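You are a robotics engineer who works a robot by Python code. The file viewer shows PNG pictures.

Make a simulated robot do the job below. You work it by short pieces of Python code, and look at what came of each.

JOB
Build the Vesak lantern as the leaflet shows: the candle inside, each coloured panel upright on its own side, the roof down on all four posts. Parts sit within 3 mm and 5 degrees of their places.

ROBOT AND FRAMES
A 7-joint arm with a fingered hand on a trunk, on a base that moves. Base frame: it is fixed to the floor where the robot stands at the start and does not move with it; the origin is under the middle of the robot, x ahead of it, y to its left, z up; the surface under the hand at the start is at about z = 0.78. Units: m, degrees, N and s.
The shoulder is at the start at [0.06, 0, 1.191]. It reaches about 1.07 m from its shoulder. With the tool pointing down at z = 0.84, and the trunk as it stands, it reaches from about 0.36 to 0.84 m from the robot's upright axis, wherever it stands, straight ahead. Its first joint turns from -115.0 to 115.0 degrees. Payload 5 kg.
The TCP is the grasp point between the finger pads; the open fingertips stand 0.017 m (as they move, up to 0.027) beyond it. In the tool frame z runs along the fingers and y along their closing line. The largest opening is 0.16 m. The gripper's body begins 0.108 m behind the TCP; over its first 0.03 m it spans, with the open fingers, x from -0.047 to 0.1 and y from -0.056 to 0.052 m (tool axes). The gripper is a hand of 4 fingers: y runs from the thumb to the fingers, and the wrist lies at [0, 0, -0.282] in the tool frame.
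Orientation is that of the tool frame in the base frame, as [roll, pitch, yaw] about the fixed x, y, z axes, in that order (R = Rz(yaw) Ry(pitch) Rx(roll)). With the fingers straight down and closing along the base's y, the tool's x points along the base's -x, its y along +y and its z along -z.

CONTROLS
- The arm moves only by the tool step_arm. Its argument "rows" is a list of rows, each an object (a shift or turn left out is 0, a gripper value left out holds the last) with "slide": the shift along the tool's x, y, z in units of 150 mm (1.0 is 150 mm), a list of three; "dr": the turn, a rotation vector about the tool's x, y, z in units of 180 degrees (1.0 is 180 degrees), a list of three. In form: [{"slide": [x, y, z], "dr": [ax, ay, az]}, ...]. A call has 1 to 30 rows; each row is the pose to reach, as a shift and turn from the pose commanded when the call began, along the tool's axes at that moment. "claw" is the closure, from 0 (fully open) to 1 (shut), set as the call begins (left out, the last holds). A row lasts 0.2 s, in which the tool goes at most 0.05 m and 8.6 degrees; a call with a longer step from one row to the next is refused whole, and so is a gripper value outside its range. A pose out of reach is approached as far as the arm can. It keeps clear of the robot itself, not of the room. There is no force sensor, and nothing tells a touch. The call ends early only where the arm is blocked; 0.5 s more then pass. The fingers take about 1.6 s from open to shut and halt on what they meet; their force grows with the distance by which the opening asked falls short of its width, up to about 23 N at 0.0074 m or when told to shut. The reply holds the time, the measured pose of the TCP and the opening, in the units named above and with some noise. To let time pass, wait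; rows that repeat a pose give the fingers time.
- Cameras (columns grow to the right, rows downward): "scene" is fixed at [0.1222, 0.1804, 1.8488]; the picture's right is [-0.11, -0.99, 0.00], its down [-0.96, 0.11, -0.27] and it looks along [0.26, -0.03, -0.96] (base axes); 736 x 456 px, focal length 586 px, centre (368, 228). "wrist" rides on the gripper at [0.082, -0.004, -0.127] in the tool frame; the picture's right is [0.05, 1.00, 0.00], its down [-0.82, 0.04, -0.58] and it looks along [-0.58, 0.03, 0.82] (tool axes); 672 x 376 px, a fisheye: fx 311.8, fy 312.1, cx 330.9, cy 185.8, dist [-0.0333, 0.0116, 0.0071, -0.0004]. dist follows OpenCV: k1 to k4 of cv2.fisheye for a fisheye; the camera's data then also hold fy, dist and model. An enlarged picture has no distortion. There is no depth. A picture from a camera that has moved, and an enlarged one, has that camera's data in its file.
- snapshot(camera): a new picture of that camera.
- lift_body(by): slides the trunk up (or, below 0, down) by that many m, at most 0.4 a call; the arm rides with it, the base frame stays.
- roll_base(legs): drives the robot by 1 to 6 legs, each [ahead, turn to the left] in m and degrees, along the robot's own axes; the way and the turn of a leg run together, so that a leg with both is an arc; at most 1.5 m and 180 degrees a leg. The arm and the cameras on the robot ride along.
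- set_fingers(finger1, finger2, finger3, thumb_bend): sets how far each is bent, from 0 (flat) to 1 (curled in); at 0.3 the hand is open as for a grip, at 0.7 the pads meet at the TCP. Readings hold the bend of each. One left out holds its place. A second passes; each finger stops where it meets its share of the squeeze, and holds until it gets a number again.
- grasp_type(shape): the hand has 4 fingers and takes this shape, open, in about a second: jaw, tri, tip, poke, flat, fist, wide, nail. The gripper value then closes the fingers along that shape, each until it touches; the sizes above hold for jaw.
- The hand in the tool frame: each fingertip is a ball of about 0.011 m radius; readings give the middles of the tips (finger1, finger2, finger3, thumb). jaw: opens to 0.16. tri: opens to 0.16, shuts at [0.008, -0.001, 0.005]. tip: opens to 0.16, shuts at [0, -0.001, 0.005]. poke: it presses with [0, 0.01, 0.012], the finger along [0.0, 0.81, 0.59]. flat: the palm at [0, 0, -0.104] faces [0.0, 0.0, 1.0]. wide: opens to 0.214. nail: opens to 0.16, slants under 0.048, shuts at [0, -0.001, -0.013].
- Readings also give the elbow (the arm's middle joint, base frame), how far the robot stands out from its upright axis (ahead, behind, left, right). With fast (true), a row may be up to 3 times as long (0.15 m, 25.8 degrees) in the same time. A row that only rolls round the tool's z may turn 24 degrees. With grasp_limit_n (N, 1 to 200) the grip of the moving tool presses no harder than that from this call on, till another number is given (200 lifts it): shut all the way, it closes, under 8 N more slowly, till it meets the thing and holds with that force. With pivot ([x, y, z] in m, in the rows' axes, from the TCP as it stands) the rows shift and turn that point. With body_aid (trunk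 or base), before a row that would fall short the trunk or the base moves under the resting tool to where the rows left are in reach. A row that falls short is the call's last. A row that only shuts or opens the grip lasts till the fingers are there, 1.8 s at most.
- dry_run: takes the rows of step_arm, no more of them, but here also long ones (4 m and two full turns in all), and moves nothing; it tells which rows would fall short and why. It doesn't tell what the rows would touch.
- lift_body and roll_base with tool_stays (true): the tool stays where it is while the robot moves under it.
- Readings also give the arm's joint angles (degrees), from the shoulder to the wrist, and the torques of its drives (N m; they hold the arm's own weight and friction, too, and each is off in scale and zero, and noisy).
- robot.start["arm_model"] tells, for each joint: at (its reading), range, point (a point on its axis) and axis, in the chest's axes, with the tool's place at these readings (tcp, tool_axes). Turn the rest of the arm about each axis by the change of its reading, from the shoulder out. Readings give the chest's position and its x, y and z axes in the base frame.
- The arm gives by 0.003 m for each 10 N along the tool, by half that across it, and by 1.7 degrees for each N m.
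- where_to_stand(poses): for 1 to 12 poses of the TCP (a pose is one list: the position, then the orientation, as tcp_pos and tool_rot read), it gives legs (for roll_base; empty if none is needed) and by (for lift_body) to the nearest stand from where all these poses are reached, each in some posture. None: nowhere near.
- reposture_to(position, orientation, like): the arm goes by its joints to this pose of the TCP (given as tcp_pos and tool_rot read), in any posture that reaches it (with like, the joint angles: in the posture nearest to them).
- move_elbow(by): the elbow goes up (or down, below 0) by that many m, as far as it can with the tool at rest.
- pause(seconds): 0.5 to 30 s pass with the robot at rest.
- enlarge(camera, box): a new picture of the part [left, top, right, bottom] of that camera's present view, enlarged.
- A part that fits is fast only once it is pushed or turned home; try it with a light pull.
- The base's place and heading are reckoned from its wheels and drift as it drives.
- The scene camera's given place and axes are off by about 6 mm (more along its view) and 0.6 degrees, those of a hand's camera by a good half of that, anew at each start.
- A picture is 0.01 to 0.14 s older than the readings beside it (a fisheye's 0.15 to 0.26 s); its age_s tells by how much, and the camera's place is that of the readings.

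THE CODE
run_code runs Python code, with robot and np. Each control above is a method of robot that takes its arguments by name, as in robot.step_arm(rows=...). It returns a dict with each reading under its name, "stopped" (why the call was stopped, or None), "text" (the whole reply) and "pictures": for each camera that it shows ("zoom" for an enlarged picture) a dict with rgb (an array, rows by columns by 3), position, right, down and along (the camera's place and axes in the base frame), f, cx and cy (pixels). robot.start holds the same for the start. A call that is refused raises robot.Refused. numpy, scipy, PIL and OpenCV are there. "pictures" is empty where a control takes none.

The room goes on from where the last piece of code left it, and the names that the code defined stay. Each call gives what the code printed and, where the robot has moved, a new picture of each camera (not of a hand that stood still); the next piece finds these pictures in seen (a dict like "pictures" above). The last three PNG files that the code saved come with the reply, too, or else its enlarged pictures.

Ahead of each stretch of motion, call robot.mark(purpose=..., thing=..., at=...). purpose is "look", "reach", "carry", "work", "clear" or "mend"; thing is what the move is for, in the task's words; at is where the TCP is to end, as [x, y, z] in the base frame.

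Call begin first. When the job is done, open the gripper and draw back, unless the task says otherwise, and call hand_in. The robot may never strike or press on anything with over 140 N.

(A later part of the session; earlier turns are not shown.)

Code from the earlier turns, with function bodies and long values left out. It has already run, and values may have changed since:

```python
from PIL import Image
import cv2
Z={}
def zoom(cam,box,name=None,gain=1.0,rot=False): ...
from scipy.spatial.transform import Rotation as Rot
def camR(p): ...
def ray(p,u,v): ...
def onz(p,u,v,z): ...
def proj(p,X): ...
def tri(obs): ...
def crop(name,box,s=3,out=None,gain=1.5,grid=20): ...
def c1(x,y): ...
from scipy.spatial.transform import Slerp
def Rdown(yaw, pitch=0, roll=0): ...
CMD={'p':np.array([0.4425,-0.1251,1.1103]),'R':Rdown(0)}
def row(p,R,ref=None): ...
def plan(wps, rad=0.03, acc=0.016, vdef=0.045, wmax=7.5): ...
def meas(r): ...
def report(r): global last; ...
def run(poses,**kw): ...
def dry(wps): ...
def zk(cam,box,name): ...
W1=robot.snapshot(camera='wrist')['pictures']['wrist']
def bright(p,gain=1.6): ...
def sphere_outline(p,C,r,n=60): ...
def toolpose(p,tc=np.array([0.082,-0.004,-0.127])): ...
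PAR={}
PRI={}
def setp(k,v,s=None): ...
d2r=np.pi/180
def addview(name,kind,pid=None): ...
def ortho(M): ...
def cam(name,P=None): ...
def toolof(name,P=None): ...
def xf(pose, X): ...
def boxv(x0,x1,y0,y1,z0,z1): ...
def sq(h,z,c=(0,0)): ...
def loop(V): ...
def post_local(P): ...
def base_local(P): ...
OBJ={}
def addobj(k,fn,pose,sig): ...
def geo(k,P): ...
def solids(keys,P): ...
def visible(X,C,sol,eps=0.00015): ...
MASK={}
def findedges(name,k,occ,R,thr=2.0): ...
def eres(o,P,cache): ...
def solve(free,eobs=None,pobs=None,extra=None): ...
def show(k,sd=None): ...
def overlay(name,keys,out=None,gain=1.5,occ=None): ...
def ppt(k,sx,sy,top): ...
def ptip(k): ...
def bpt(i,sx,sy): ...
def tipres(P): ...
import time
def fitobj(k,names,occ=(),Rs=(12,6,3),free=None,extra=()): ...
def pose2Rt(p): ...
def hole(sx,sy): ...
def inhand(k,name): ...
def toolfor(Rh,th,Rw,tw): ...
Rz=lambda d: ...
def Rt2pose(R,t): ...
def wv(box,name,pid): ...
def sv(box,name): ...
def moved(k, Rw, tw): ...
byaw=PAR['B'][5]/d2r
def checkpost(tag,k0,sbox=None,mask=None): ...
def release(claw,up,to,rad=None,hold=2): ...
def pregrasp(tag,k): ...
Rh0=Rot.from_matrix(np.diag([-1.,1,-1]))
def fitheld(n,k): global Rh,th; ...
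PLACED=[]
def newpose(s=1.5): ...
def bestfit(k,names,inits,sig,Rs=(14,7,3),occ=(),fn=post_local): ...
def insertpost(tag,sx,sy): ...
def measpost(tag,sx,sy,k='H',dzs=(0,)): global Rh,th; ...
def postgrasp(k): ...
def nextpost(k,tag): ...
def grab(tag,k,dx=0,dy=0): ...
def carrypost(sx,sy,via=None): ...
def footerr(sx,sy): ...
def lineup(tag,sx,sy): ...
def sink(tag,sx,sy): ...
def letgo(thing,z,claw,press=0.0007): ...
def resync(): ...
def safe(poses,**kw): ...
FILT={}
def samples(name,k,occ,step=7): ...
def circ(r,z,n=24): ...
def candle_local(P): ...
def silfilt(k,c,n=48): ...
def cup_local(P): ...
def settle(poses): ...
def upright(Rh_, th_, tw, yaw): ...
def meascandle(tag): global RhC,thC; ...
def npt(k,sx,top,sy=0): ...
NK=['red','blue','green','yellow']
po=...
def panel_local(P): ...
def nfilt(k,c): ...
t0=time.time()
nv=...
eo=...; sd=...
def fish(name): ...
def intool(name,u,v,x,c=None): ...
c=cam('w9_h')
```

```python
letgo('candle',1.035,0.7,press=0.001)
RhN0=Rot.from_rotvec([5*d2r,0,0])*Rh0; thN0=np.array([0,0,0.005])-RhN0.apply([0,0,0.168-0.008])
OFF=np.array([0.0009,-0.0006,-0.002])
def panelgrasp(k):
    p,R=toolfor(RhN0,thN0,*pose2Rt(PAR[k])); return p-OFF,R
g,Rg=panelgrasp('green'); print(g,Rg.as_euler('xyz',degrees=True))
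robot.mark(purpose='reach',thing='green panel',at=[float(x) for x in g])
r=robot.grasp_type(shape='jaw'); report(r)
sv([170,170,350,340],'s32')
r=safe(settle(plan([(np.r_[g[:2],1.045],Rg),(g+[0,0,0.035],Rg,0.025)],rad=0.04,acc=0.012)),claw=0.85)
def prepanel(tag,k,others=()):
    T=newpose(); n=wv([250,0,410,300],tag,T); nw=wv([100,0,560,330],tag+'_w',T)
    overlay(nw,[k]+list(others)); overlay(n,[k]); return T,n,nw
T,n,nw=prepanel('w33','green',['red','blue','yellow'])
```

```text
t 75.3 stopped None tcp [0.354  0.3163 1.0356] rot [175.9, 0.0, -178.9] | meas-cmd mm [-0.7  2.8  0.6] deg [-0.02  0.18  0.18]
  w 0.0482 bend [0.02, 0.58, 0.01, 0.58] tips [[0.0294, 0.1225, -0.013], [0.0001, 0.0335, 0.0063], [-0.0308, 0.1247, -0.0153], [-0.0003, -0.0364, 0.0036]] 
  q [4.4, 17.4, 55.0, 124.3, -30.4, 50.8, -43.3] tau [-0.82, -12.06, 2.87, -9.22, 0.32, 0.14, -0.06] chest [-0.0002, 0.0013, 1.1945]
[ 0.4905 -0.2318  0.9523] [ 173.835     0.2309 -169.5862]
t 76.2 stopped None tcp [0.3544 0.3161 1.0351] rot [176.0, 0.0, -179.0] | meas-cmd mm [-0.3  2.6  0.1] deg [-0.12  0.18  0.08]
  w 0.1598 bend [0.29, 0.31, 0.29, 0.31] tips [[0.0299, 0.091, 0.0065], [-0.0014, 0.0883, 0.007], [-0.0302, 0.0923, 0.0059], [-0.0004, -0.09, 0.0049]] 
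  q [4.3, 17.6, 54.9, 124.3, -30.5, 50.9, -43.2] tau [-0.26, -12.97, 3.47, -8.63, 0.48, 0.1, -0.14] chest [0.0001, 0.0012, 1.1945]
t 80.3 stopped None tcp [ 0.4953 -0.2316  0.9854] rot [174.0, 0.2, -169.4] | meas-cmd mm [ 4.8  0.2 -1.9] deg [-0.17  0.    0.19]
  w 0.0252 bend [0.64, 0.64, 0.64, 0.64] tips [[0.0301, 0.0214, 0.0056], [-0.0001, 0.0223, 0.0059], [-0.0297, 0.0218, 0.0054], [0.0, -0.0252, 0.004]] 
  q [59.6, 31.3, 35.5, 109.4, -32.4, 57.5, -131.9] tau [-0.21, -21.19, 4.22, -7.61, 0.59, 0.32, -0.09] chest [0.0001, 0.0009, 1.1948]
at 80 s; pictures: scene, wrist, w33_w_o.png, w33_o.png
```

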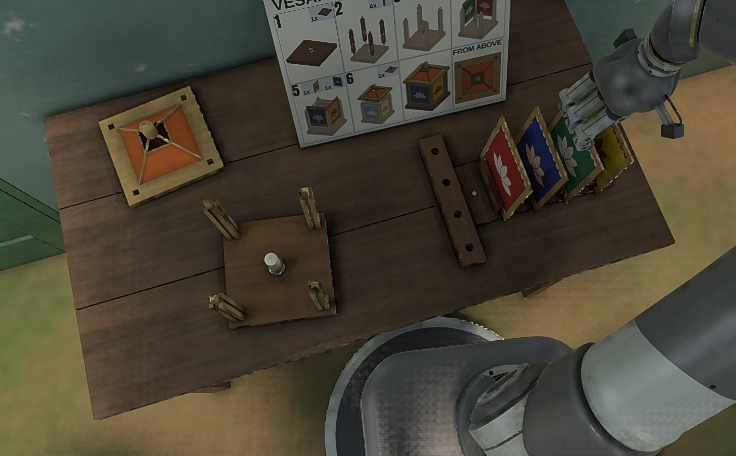

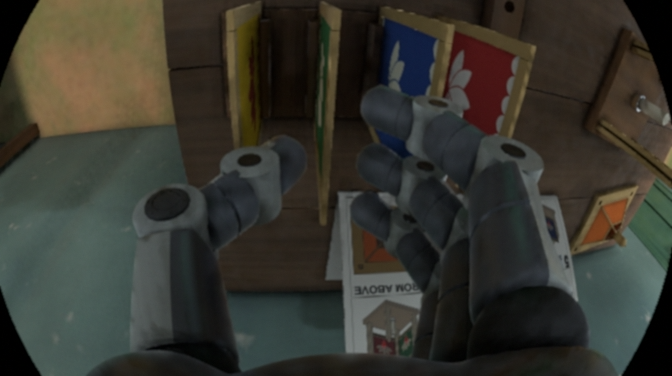

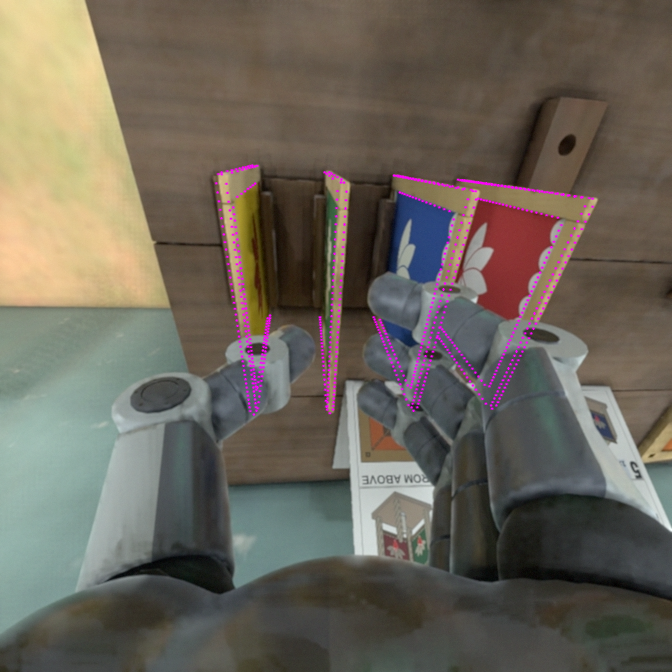

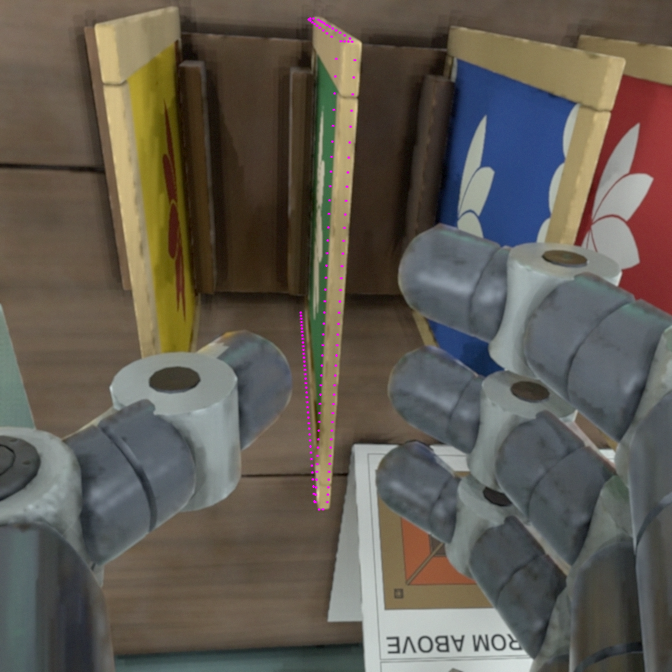

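```python
def tooltopix(name,X):
    t,R=toolof(name); return proj(cam(name),t+R.apply(X))
def fingermask(name):
    # outlines of the four fingers from the readings, as capsules
    ft=np.array(last['fingertips']); t,R=toolof(name); c=cam(name); polys=[]
    for i,p in enumerate(ft):
        s=1 if i<3 else -1; rr=0.0135 if i<3 else 0.016
        dip=p+([0,0.019,-0.017] if i<3 else [0,-0.011,-0.022]); pip=dip+([0,0.015,-0.039] if i<3 else [0,-0.023,-0.033]); mcp=np.array([p[0],s*0.04,-0.095])
        for a,b in ((p,dip),(dip,pip),(pip,mcp)):
            o=np.r_[sphere_outline(c,t+R.apply(a),rr,24),sphere_outline(c,t+R.apply(b),rr+0.002,24)]
            polys.append(cv2.convexHull(np.clip(o,-5000,5000).astype(np.float32))[:,0].tolist())
    MASK[name]=polys
for q in (n,nw): fingermask(q)
EON=[o for o in (findedges(a,k,NK,2.5) for a,k in nv) if o]
zeq=lambda P:np.array([P[k][2]-P['red'][2] for k in NK[1:]])/0.0002
for R_ in (8,4,2.5):
    eo=[o for o in (findedges(a,k,NK,R_) for a in (n,nw) for k in NK) if o]
    sd=solve([T]+(NK+['nd'] if R_<8 else []),eobs=eo+(EON if R_<8 else []),pobs=[],extra=[zeq])
for k in [T]+NK+['nd']: show(k,sd)
print([(o['name'],o['k'],round(float(np.median(np.abs(eres(o,PAR,{})))),2)) for o in eo])
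print('true-cmd',(toolof(n)[0]-CMD['p'])*1000)
Rn,tn=inhand('green',n); print('grip pt in tool',(tn+Rn.apply([0,0,PAR['nd'][1]-0.008]))*1000,np.degrees((Rn*Rh0).as_rotvec()))
overlay(n,NK)
```

```text
T33 [ 0.6 -1.  -0.2] [-0.03  0.02  0.02] +- [0.1 0.2 0.3] [0.11 0.07 0.06]
red [ 468.4 -105.1  785.7] [ 1.61  0.27 10.18] +- [0.1 0.1 1.2] [0.04 0.05 0.04]
blue [ 479.6 -166.5  785.7] [ 1.5   0.23 10.2 ] +- [0.2 0.3 1.2] [0.1  0.06 0.08]
green [ 491.1 -228.   785.7] [ 1.4   0.06 10.38] +- [0.2 0.3 1.2] [0.14 0.09 0.1 ]
yellow [ 501.4 -288.5  785.7] [-1.61 -0.26 10.21] +- [0.3 0.5 1.2] [0.16 0.12 0.12]
nd [ 69.39 167.6    2.06  10.86  10.3 ] +- [0.06 1.2  0.03 0.07 0.15]
[('w33', 'red', 0.41), ('w33', 'blue', 0.43), ('w33', 'green', 0.65), ('w33', 'yellow', 0.39), ('w33_w', 'red', 0.25), ('w33_w', 'blue', 0.32), ('w33_w', 'green', 0.52), ('w33_w', 'yellow', 0.4)]
true-cmd [ 4.3639 -1.9977 -1.5731]
grip pt in tool [ 3.3361 -1.6676 40.4826] [ 4.5889 -0.0572  0.2634]
at 80 s; pictures: w33_o.png
```

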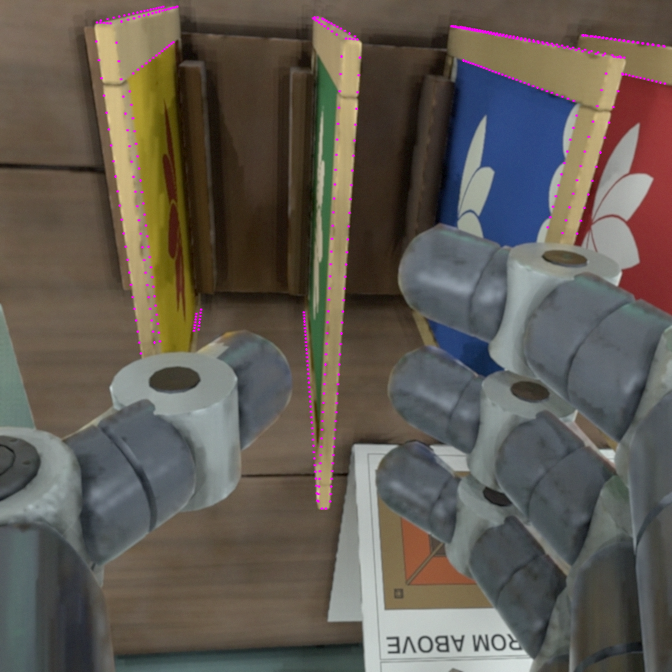

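```python
def closepanel(tag,k,n,yg=-0.001):
    global RhN,thN
    Rn,tn=inhand(k,n); gp=tn+Rn.apply([0,0,PAR['nd'][1]-0.008]); t,R=toolof(n)
    g=CMD['p']+R.apply(gp-[0,yg,0.005])
    r=safe(plan([(g,CMD['R'],0.015)],acc=0.008))
    r=run([(g,CMD['R'])],claw=1.0,grasp_limit_n=15)
    T=newpose(); a=wv([250,0,410,300],tag,T); aw=wv([100,0,560,330],tag+'_w',T); fingermask(a); fingermask(aw)
    oth=[q for q in INRACK if q!=k]
    if oth:
        for R_ in (8,4,2.5):
            eo=[o for o in (findedges(b,q,INRACK,R_) for b in (a,aw) for q in oth) if o]
            sd=solve([T],eobs=eo,pobs=[],extra=[])
        show(T,sd)
    p0=PAR[k].copy()
    sd,eo=bestfit('HN',[a],[p0+np.array([0,0,0,d*d2r,0,0]) for d in (0,-1,1,-2,2,-3)],[.002,.003,.002,.06,.01,.03],Rs=(10,5,3),fn=panel_local); show('HN',sd); show(k)
    RhN,thN=inhand('HN',a); print('grip pt in tool',(thN+RhN.apply([0,0,PAR['nd'][1]-0.008]))*1000,np.degrees((RhN*Rh0).as_rotvec()),'true-cmd',(toolof(a)[0]-CMD['p'])*1000)
    overlay(a,['HN']+oth)
INRACK=list(NK)
closepanel('w34','green',n)
```

```text
t 81.6 stopped None tcp [ 0.4889 -0.2291  0.9506] rot [174.0, 0.2, -169.4] | meas-cmd mm [ 2.1  0.3 -1.3] deg [-0.17  0.    0.19]
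  w 0.0252 bend [0.64, 0.64, 0.64, 0.64] tips [[0.0301, 0.0214, 0.0056], [-0.0001, 0.0223, 0.0059], [-0.0297, 0.0218, 0.0054], [0.0, -0.0252, 0.004]] 
  q [58.4, 34.1, 33.8, 111.3, -33.1, 52.2, -128.7] tau [-0.27, -21.77, 4.08, -7.27, 0.56, 0.3, -0.08] chest [0.0, 0.001, 1.1948]
t 83.1 stopped None tcp [ 0.489  -0.2293  0.9508] rot [174.1, 0.2, -169.4] | meas-cmd mm [ 2.2  0.1 -1.1] deg [-0.27 -0.02  0.19]
  w 0.0021 bend [0.7, 0.7, 0.7, 0.69] tips [[0.0304, 0.0104, 0.0059], [0.0005, 0.0104, 0.006], [-0.0298, 0.01, 0.0056], [-0.0005, -0.0132, 0.0033]] 
  q [58.4, 34.1, 33.8, 111.3, -33.1, 52.2, -128.7] tau [-0.44, -21.04, 4.32, -7.32, 0.49, 0.33, -0.13] chest [0.0001, 0.0009, 1.1948]
T34 [ 1.2 -0.5 -1.2] [-0.03 -0.05 -0.11] +- [0.1 0.1 0.1] [0.09 0.06 0.04]
inliers 61 of 104
HN [ 490.5 -226.   785.9] [ 1.43  0.1  10.41] +- [0.3 0.3 0.4] [0.13 0.12 0.14]
green [ 491.1 -228.   785.7] [ 1.4   0.06 10.38] 
grip pt in tool [-1.1651 -0.3209  4.6608] [ 4.5258 -0.0146  0.1207] true-cmd [ 2.9088 -0.9572 -1.8391]
at 83 s; pictures: scene, wrist, w34_o.png
```

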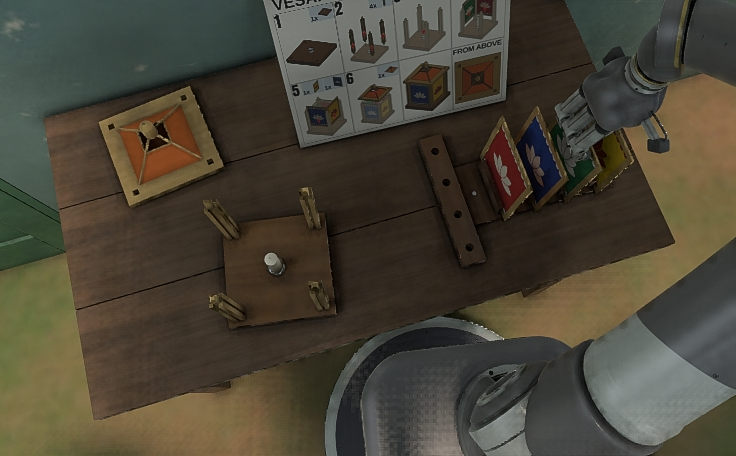

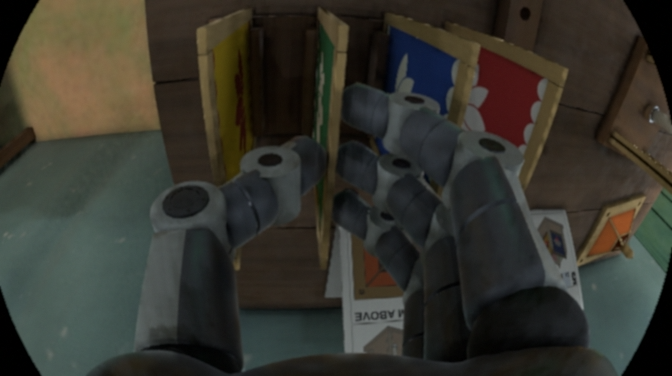

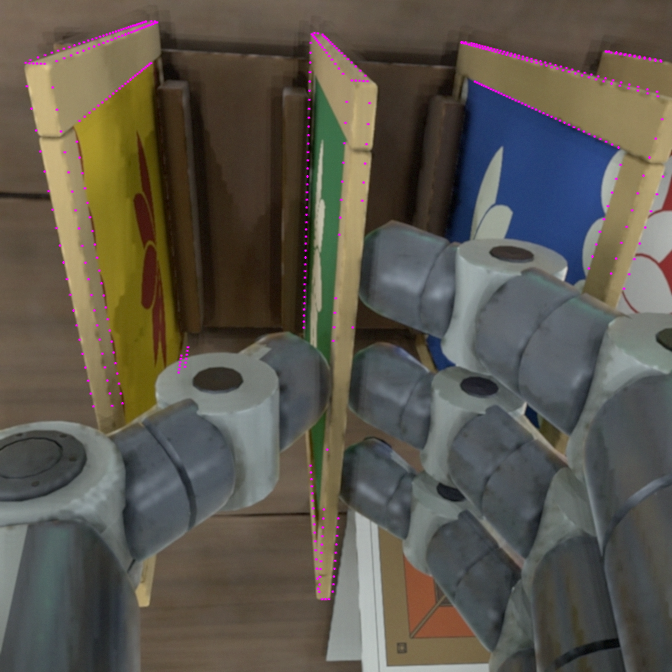

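```python
SIDE={'green':('Q1','Q2',0),'yellow':('Q3','Q4',0),'red':('Q1','Q3',90),'blue':('Q2','Q4',90)}
def slot(k,zrel,yaw_near):
    # pose of the panel's bottom middle at height zrel over the base, between its two posts
    a,b,_=SIDE[k]; zz=min(max(zrel,0),0.169); A,B_=[xf(PAR[q],np.array([0,0,zz])) for q in (a,b)]
    m=(A+B_)/2; m[2]=PAR['B'][2]+zrel; y=np.degrees(np.arctan2(*(A-B_)[1::-1])); y+=180*np.round((yaw_near-y)/180)
    return Rz(y),m
def carrypanel(k,yaw,via=None,claw=None):
    Rw,tw=slot(k,0.195,yaw); p1,R1=toolfor(RhN,thN,Rw,tw); p1=p1-OFF
    robot.mark(purpose='carry',thing=k+' panel',at=[float(x) for x in p1-[0,0,0.195]])
    c=CMD['p'].copy();R0=CMD['R']; ax=pose2Rt(PAR['HN'])[0].apply([0,0,1.]); zt=p1[2]+0.035
    w=[(c+ax*0.03,R0,0.02),(c+ax*(zt-c[2]),R0)]+[(np.r_[v[:2],zt],Slerp([0,1],Rot.concatenate([R0,R1]))(v[2])) for v in (via or [])]+[(np.r_[p1[:2],zt],R1),(p1,R1,0.015)]
    poses=settle(plan(w,rad=[0.01,0.045]+[0.06]*len(via or [])+[0.02],acc=0.012)); print(len(poses),p1)
    return safe(poses)
OFF=np.array([0.0005,0.0,-0.001])
r=carrypanel('green',byaw)
```

```text
27 [0.3524 0.3886 1.1591]
t 88.7 stopped None tcp [0.3538 0.3895 1.1575] rot [175.6, 0.0, -178.8] | meas-cmd mm [ 1.4  0.9 -1.6] deg [-0.13 -0.01  0.28]
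  w 0.0007 bend [0.7, 0.7, 0.7, 0.7] tips [[0.0303, 0.0097, 0.0064], [0.0005, 0.0104, 0.006], [-0.0305, 0.011, 0.0055], [0.0003, -0.0125, 0.0031]] 
  q [6.1, 18.8, 67.8, 106.5, -37.7, 74.5, -44.7] tau [-0.22, -12.5, 4.56, -10.06, 0.51, -0.01, -0.16] chest [0.0002, 0.0012, 1.1948]
at 89 s; pictures: scene, wrist
```

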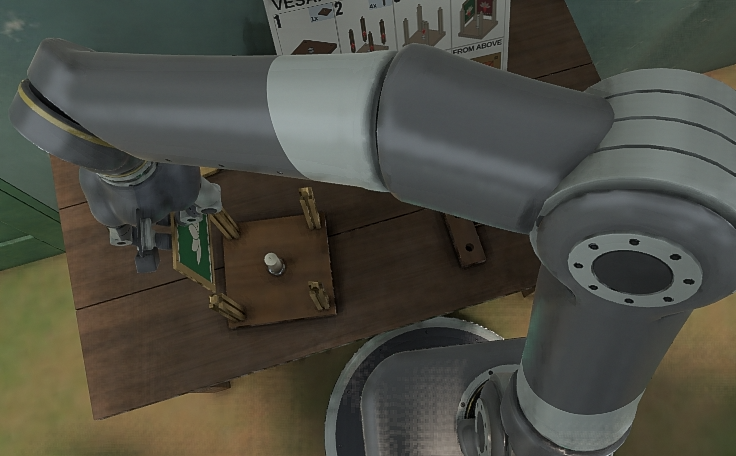

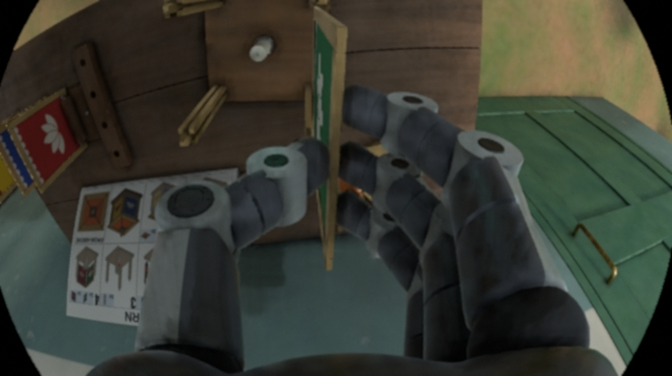

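```python
T=newpose(); a=wv([270,0,380,140],'w35_a',T); b=wv([280,130,390,290],'w35_b',T); aw=wv([150,0,420,170],'w35_w',T); nf=wv([295,0,355,45],'w35_f',T)
for q in (a,b,aw,nf): fingermask(q)
s=sv([150,195,270,330],'s35')
t,R=toolof(a); addobj('HN',panel_local,Rt2pose(R*RhN,t+R.apply(thN)),[.003,.01,.003,.06,.02,.05])
overlay(aw,['HN','B']+PLACED); overlay(nf,['HN','B']+PLACED); overlay(s,['HN','B']+PLACED)
```

```text
at 89 s; pictures: w35_w_o.png, w35_f_o.png, s35_o.png
```

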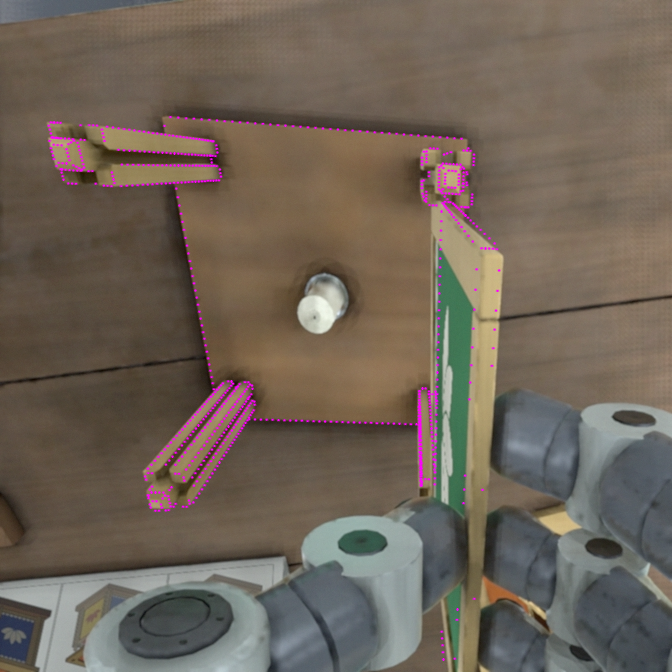

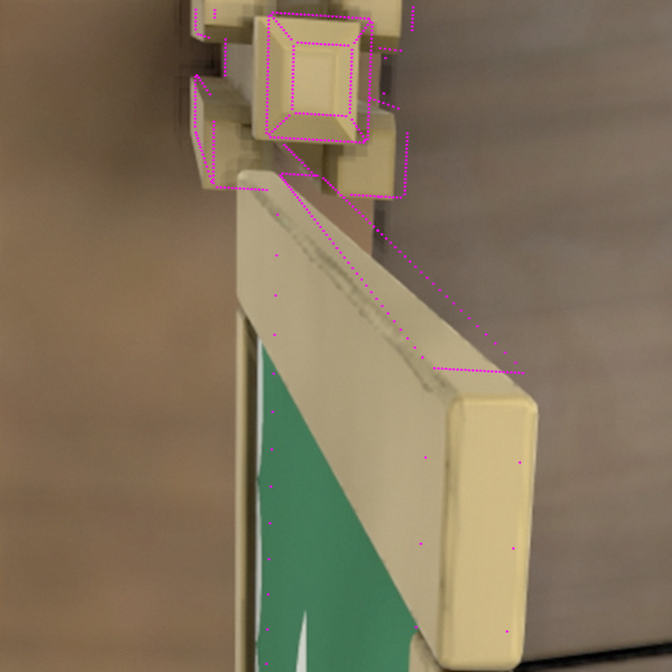

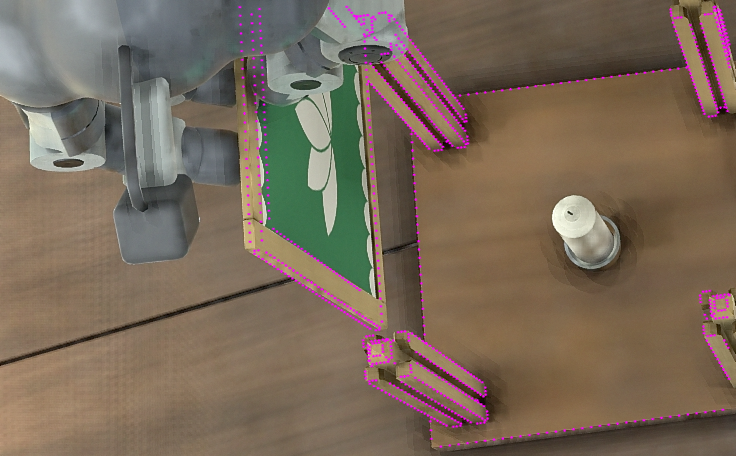

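```python
def fingermask(name,grow=0.0):
    ft=np.array(last['fingertips']); t,R=toolof(name); c=cam(name); polys=[]
    for i,p in enumerate(ft):
        s=1 if i<3 else -1; rr=0.0105 if i<3 else 0.0135
        dip=p+([0,0.019,-0.017] if i<3 else [0,-0.011,-0.022]); pip=dip+([0,0.015,-0.039] if i<3 else [0,-0.023,-0.033]); mcp=np.array([p[0],s*0.04,-0.095])
        for j,(a,b) in enumerate(((p+[0,s*0.001,0],dip),(dip,pip),(pip,mcp))):
            o=np.r_[sphere_outline(c,t+R.apply(a),rr+(0.004 if j else 0),24),sphere_outline(c,t+R.apply(b),rr+0.004,24)]
            polys.append(cv2.convexHull(np.clip(o,-5000,5000).astype(np.float32))[:,0].tolist())
    MASK[name]=polys
DONE=[]
def fitview(T,names,occ,keys=None,Rs=(7,4,2.5)):
    keys=keys or ['B']+PLACED
    for R_ in Rs:
        eo=[o for o in (findedges(q,k,occ,R_) for q in names for k in keys) if o]
        sd=solve([T],eobs=eo,pobs=[],extra=[])
    show(T,sd); return eo
def gp(): return np.array([0,0,PAR['nd'][1]-0.008])
def slotreport(k):
    a,b,_=SIDE[k]; R,t=pose2Rt(PAR['HN']); zrel=t[2]-PAR['B'][2]; Rw,tw=slot(k,zrel,PAR['HN'][5]/d2r); w=PAR['nd'][0]
    e=[Rw.inv().apply(xf(PAR['HN'],np.array([s*w,0,0]))-tw)-[s*w,0,0] for s in (-1,1)]
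    print('height %.1f; corner errors along,across,up (mm):'%(zrel*1000),np.round(e[0]*1000,1),np.round(e[1]*1000,1),'rot',np.round(np.degrees((Rw.inv()*R).as_rotvec()),2)); return np.array(e)
def fitpanel(k,T,coarse,fine,scene=None,rolls=(0,1,-1,2,3)):
    global RhN,thN
    def hp(d=0,dy=0):
        t,R=toolof(coarse[0]); A=Rot.from_rotvec([d*d2r,0,0]); g=thN+RhN.apply(gp()); return Rt2pose(R*A*RhN,t+R.apply(g+[0,dy,0]+A.apply(thN-g)))
    sig=[.003,.005,.002,.06,.015,.03]
    addobj('HN',panel_local,hp(),sig); eob=fitview(T,coarse,['HN','B']+PLACED+DONE)
    sd,eo=bestfit('HN',coarse+fine[:2],[hp(d) for d in rolls],sig,Rs=(10,5,3),fn=panel_local,occ=PLACED)
    names=coarse+fine+([scene] if scene else [])
    sd,eo=fitobj('HN',names,Rs=(5,3,2.5),occ=PLACED); show('HN',sd)
    RhN,thN=inhand('HN',coarse[0]); print('grip pt in tool',(thN+RhN.apply(gp()))*1000,np.degrees((RhN*Rh0).as_rotvec()),'true-cmd',(toolof(coarse[0])[0]-CMD['p'])*1000)
    return slotreport(k),eob,eo
for q in (a,b,aw,nf): fingermask(q)
MASK[s]=[[(0,0),(410,0),(410,60),(345,70),(335,95),(270,105),(262,60),(238,58),(238,190),(195,190),(195,265),(0,265)]]
e,eob,eo=fitpanel('green',T,[aw],[a,b,nf],s)
overlay(b,['HN']); overlay(nf,['HN','B']+PLACED); overlay(s,['HN','B']+PLACED)
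```

```text
T35 [-0.5  1.3  1.7] [-0.01 -0.07  0.07] +- [0.2 0.2 0.3] [0.05 0.05 0.03]
inliers 156 of 243
edges [(95, 0.88), (93, 0.5), (54, 0.86), (88, 0.72), (140, 1.04)]
HN [355.4 385.5 994.3] [-1.5   0.02  2.54] +- [0.  0.1 0.1] [0.03 0.02 0.04]
grip pt in tool [-1.3584  0.5729  3.7425] [ 5.811   0.1914 -1.3242] true-cmd [ 1.6832  0.1632 -1.5086]
height 195.5; corner errors along,across,up (mm): [ 1.3 -5.3  0.1] [ 1.2 -1.1 -0.1] rot [-1.5   0.07  1.74]
at 89 s; pictures: w35_b_o.png, w35_f_o.png, s35_o.png
```

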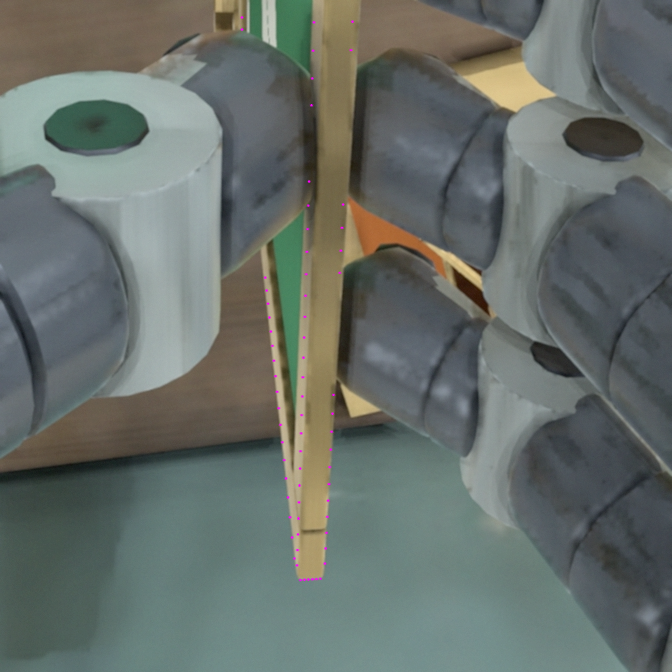

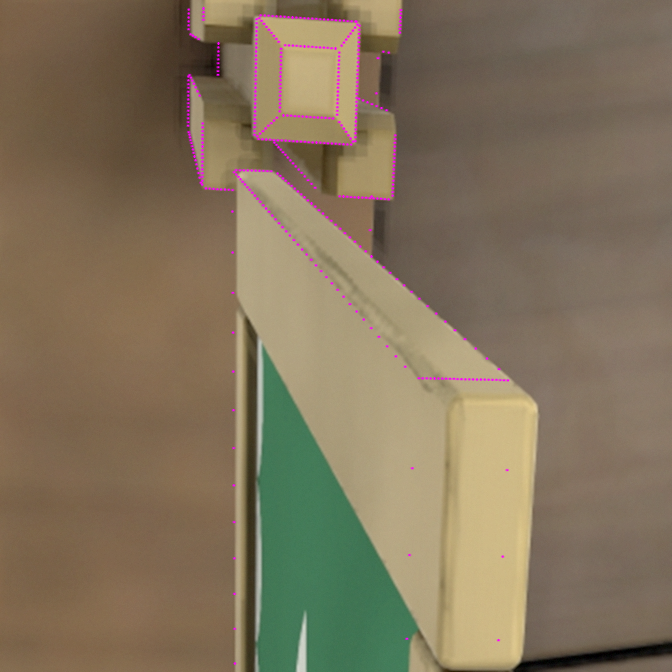

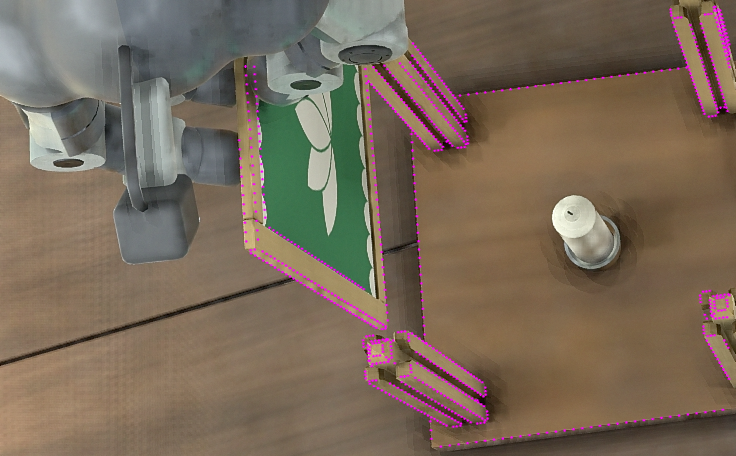

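```python
def _samples(name,k,occ,step=7):
    c=cam(name); E,_=geo(k,PAR); sol=solids(set([k]+list(occ)),PAR); H,Wd=Z[name]['rgb'].shape[:2]; idx=[];ts=[]
    for i,(a,b) in enumerate(E):
        if min((a-c['position'])@c['along'],(b-c['position'])@c['along'])<0.02: continue
        tt=np.linspace(0,1,41); uv=proj(c,a+(b-a)*tt[:,None]); ins=(uv[:,0]>-30)&(uv[:,0]<Wd+30)&(uv[:,1]>-30)&(uv[:,1]<H+30)
        if not ins.any(): continue
        j=np.where(ins)[0]; j0,j1=max(j[0]-1,0),min(j[-1]+1,40); l=np.linalg.norm(uv[j1]-uv[j0])
        if l<5: continue
        n=max(int(min(l/step,60)),1)
        for t in tt[j0]+(tt[j1]-tt[j0])*(np.arange(n)+1)/(n+1): idx.append(i);ts.append(t)
    if not idx: return None
    idx=np.array(idx);ts=np.array(ts); X=E[idx,0]+(E[idx,1]-E[idx,0])*ts[:,None]
    uv=proj(c,X); tg=proj(c,X+(E[idx,1]-E[idx,0])*1e-3)-uv; tg/=np.linalg.norm(tg,axis=1)[:,None]
    ok=visible(X,c['position'],sol)&(uv[:,0]>6)&(uv[:,0]<Wd-7)&(uv[:,1]>6)&(uv[:,1]<H-7)
    for poly in MASK.get(name,[]):
        pl=np.array(poly,np.float32); ok&=np.array([cv2.pointPolygonTest(pl,(float(u),float(v)),False)<0 for u,v in uv])
    return idx[ok],ts[ok],uv[ok],tg[ok]
po=[(nf,npt('HN',-1,1),(494,397),1),(nf,npt('HN',-1,0),(258,171),1),(b,npt('HN',1,1),(311,579),1),(s,npt('HN',-1,1),(250,248),2),(s,npt('HN',-1,0),(384,326),2)]
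sd=solve(['HN'],eobs=[],pobs=po,extra=[]); show('HN',sd); print([np.round(proj(cam(q),fn(PAR))[0]-uv,1) for q,fn,uv,_ in po])
sd,eo=fitobj('HN',[aw,a,b,nf,s],Rs=(4,3),occ=PLACED); show('HN',sd); slotreport('green')
EON=[o for o in (findedges(q,k,NK,2.5) for q,k in nv+[(q,k) for q in ('w33','w33_w') for k in NK]) if o]
PRI['HN']=(PAR['HN'].copy(),PRI['HN'][1])
sd=solve(['HN','nd',T,'T33']+NK,eobs=eo+EON+eob,pobs=[],extra=[zeq]); show('HN',sd); show('nd',sd); show(T,sd); slotreport('green')
RhN,thN=inhand('HN',a); print('grip pt in tool',(thN+RhN.apply(gp()))*1000,np.degrees((RhN*Rh0).as_rotvec()))
overlay(b,['HN']); overlay(nf,['HN','B']+PLACED); overlay(s,['HN','B']+PLACED)
```

```text
HN [355.4 385.4 994.1] [-1.82  0.21  2.07] +- [0.1 0.1 0.2] [0.04 0.03 0.06]
[array([-0.1, -0. ]), array([-0.1,  0.1]), array([ 0., -0.]), array([-1.7,  0.1]), array([-1.8,  2.3])]
edges [(147, 0.55), (195, 0.83), (123, 0.59), (194, 1.16), (154, 0.55)]
HN [355.4 385.2 993.9] [-1.83  0.26  2.06] +- [0.1 0.1 0.1] [0.02 0.02 0.03]
height 195.2; corner errors along,across,up (mm): [ 1.3 -5.   0.4] [ 1.3 -2.  -0.4] rot [-1.82  0.31  1.27]
HN [355.4 385.1 993.6] [-1.81  0.24  2.04] +- [0.1 0.1 0.8] [0.05 0.05 0.04]
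nd [ 69.4  167.86   2.    10.87  10.43] +- [0.06 0.79 0.02 0.07 0.15]
T35 [-0.6  1.1  1.6] [ 0.02 -0.09  0.08] +- [0.1 0.1 0.3] [0.04 0.04 0.03]
height 194.8; corner errors along,across,up (mm): [ 1.3 -5.1  0.4] [ 1.3 -2.1 -0.4] rot [-1.81  0.29  1.25]
grip pt in tool [-2.11    1.1842  4.1825] [ 6.1507  0.4132 -0.8093]
at 89 s; pictures: w35_b_o.png, w35_f_o.png, s35_o.png
```

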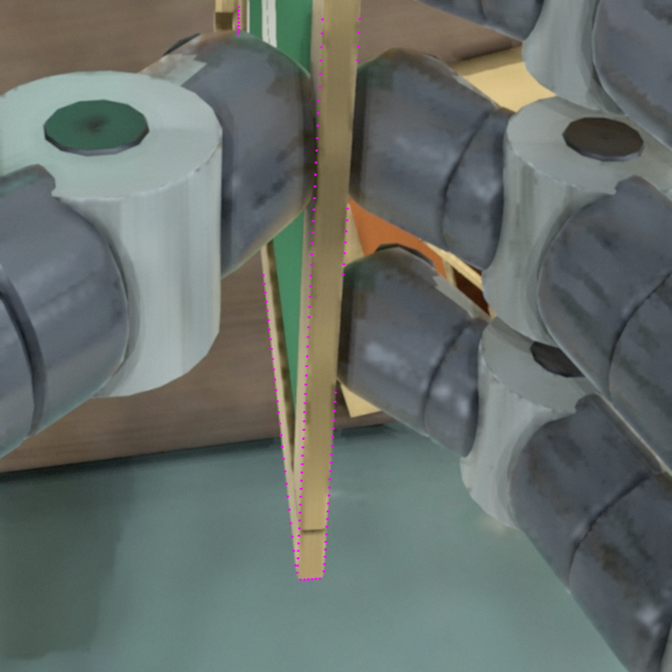

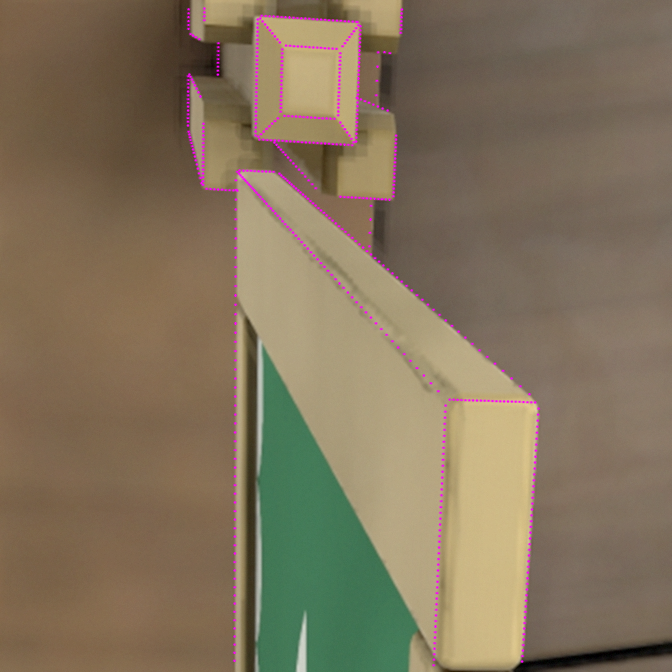

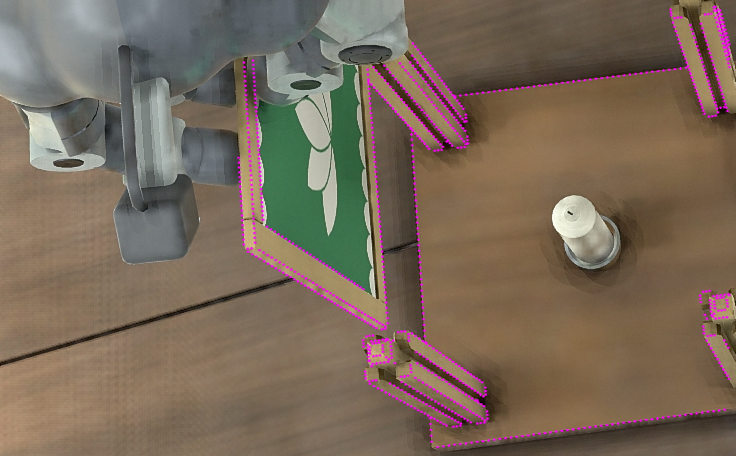

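```python
def topanel(k,zrel): return moved('HN',*slot(k,zrel,PAR['HN'][5]/d2r))
def measpanel(tag,k,sbox=None,smask=None,rolls=(0,0.5,-0.5,1)):
    T=newpose(); a=wv([270,0,380,140],tag+'_a',T); b=wv([280,130,390,290],tag+'_b',T); aw=wv([130,0,530,190],tag+'_w',T); nf=wv([295,0,355,45],tag+'_f',T)
    for q in (a,b,aw,nf): fingermask(q)
    e,eob,eo=fitpanel(k,T,[aw],[a,b,nf],None,rolls=rolls)
    ims=[overlay(q,['HN','B']+PLACED,'') for q in (aw,nf,b)]
    Image.fromarray(np.hstack(ims[:2])).save('m.png'); Image.fromarray(ims[2]).save('mb.png')
    if sbox: s=sv(sbox,tag+'_s'); overlay(s,['HN','B']+PLACED,'ms.png')
    return e
pe,Re=topanel('green',0.175)
r=safe(settle(plan([(pe+[0,0,0.017],Re,0.005),(pe,Re,0.006)],rad=0.002)))
e=measpanel('w36','green',[150,195,270,330])
```

```text
t 90.6 stopped None tcp [0.3501 0.3873 1.1378] rot [173.8, 0.2, 179.7] | meas-cmd mm [-0.2  0.2 -1.5] deg [-0.13  0.06  0.03]
  w 0.001 bend [0.7, 0.7, 0.7, 0.7] tips [[0.0301, 0.0098, 0.0049], [0.0005, 0.0104, 0.006], [-0.0305, 0.011, 0.0055], [0.0003, -0.0125, 0.0031]] 
  q [7.6, 18.3, 68.1, 110.2, -35.1, 68.3, -41.7] tau [0.02, -12.05, 4.66, -10.3, 0.53, -0.03, -0.19] chest [0.0, 0.0012, 1.1948]
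T36 [ 0.   1.4 -0.9] [ 0.12  0.03 -0.04] +- [0.3 0.3 0.5] [0.08 0.07 0.06]
inliers 338 of 424
edges [(119, 0.37), (177, 0.32), (123, 0.35), (212, 0.39)]
HN [353.3 389.7 973.8] [0.18 0.03 0.36] +- [0.1 0.1 0.1] [0.02 0.03 0.03]
grip pt in tool [-2.126   1.1963  4.305 ] [ 6.1655  0.2846 -0.7996] true-cmd [ 0.9362  0.4822 -1.5164]
height 175.0; corner errors along,across,up (mm): [-0.7  1.5  0. ] [-0.7  0.5 -0. ] rot [ 0.18  0.03 -0.43]
at 91 s; pictures: scene, wrist, m.png, mb.png, ms.png
```

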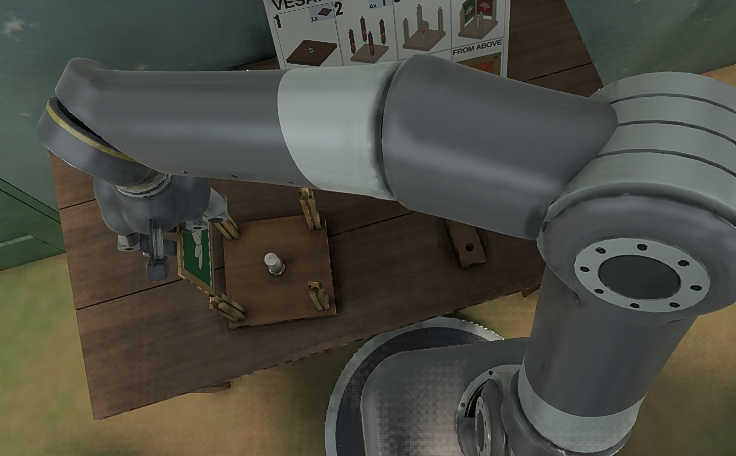

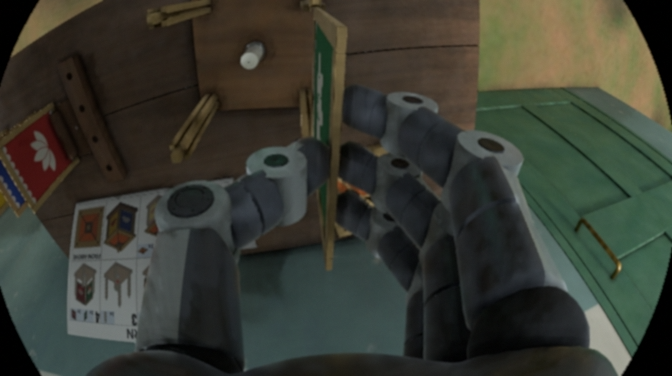

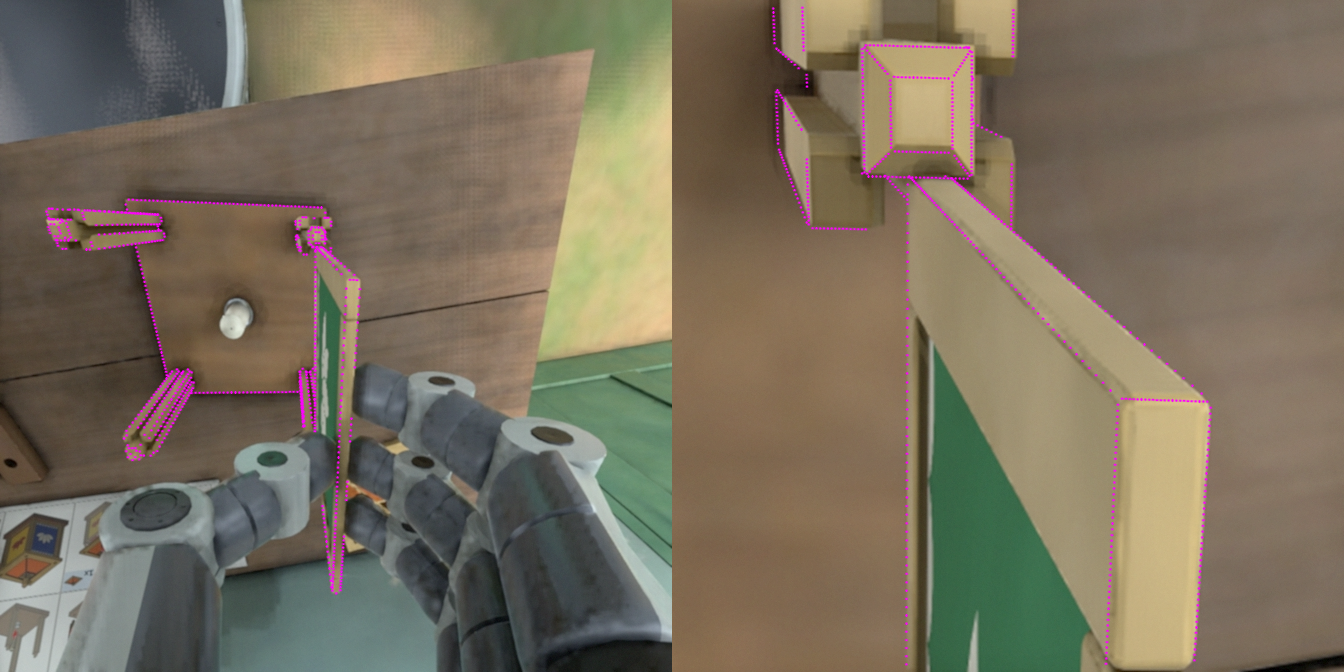

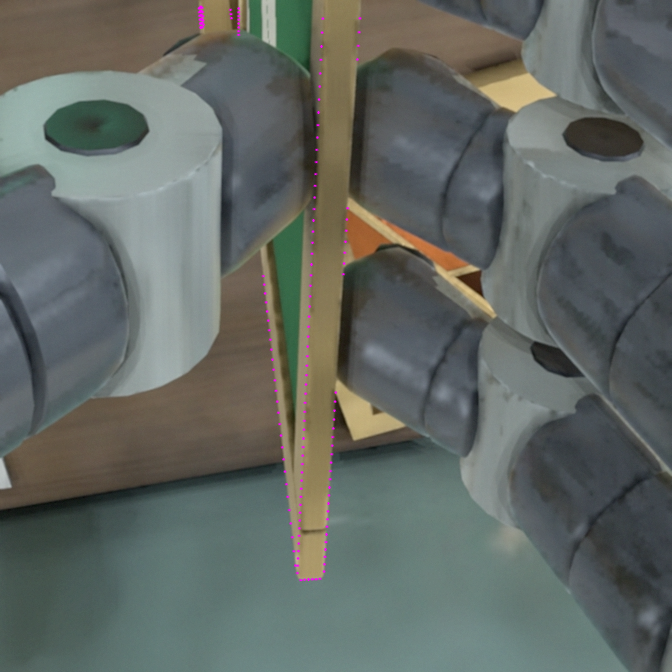

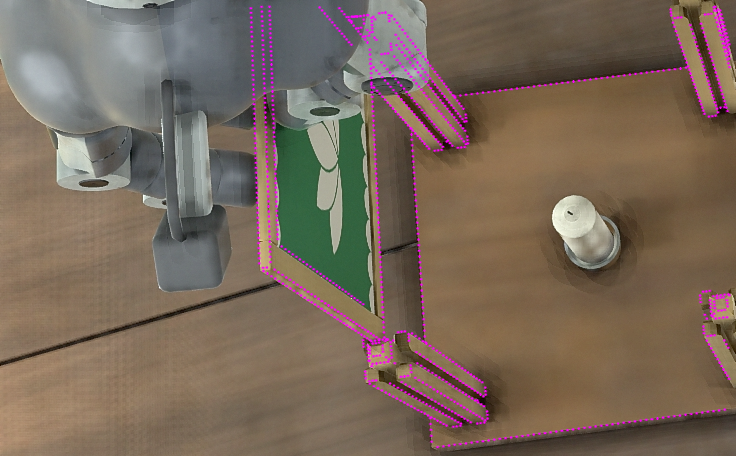

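```python
pe,Re=topanel('green',0.15); pe=pe+[-0.0002,0.0002,0]
r=safe(settle([(pe+[0,0,z],Re) for z in (0.024,0.021,0.017,0.012,0.006,0.0)]))
e=measpanel('w37','green',[150,195,270,330])
```

```text
t 92.0 stopped None tcp [0.351  0.3868 1.1139] rot [173.8, 0.1, -179.8] | meas-cmd mm [ 0.2  0.1 -0.4] deg [0.04 0.19 0.1 ]
  w 0.0011 bend [0.7, 0.7, 0.7, 0.7] tips [[0.0301, 0.0098, 0.0049], [0.0005, 0.0104, 0.006], [-0.0305, 0.011, 0.0055], [0.0003, -0.0125, 0.0031]] 
  q [5.5, 20.4, 66.1, 112.0, -36.5, 64.8, -39.2] tau [-0.02, -13.33, 4.69, -9.95, 0.53, -0.03, -0.14] chest [0.0003, 0.0013, 1.1948]
T37 [-0.2  1.2  1.7] [ 0.08  0.   -0.16] +- [0.3 0.3 0.4] [0.08 0.07 0.05]
inliers 336 of 426
edges [(121, 0.53), (182, 0.44), (122, 0.33), (201, 0.47)]
HN [353.4 389.4 951.8] [0.43 0.17 0.66] +- [0.1 0.1 0.1] [0.02 0.04 0.03]
grip pt in tool [-2.1176  1.0874  4.1337] [ 5.8189  0.3313 -0.532 ] true-cmd [ 0.9818 -0.0168  1.3411]
height 153.0; corner errors along,across,up (mm): [-0.6  0.9  0.2] [-0.6  0.6 -0.2] rot [ 0.43  0.16 -0.14]
at 92 s; pictures: scene, wrist, m.png, mb.png, ms.png
```

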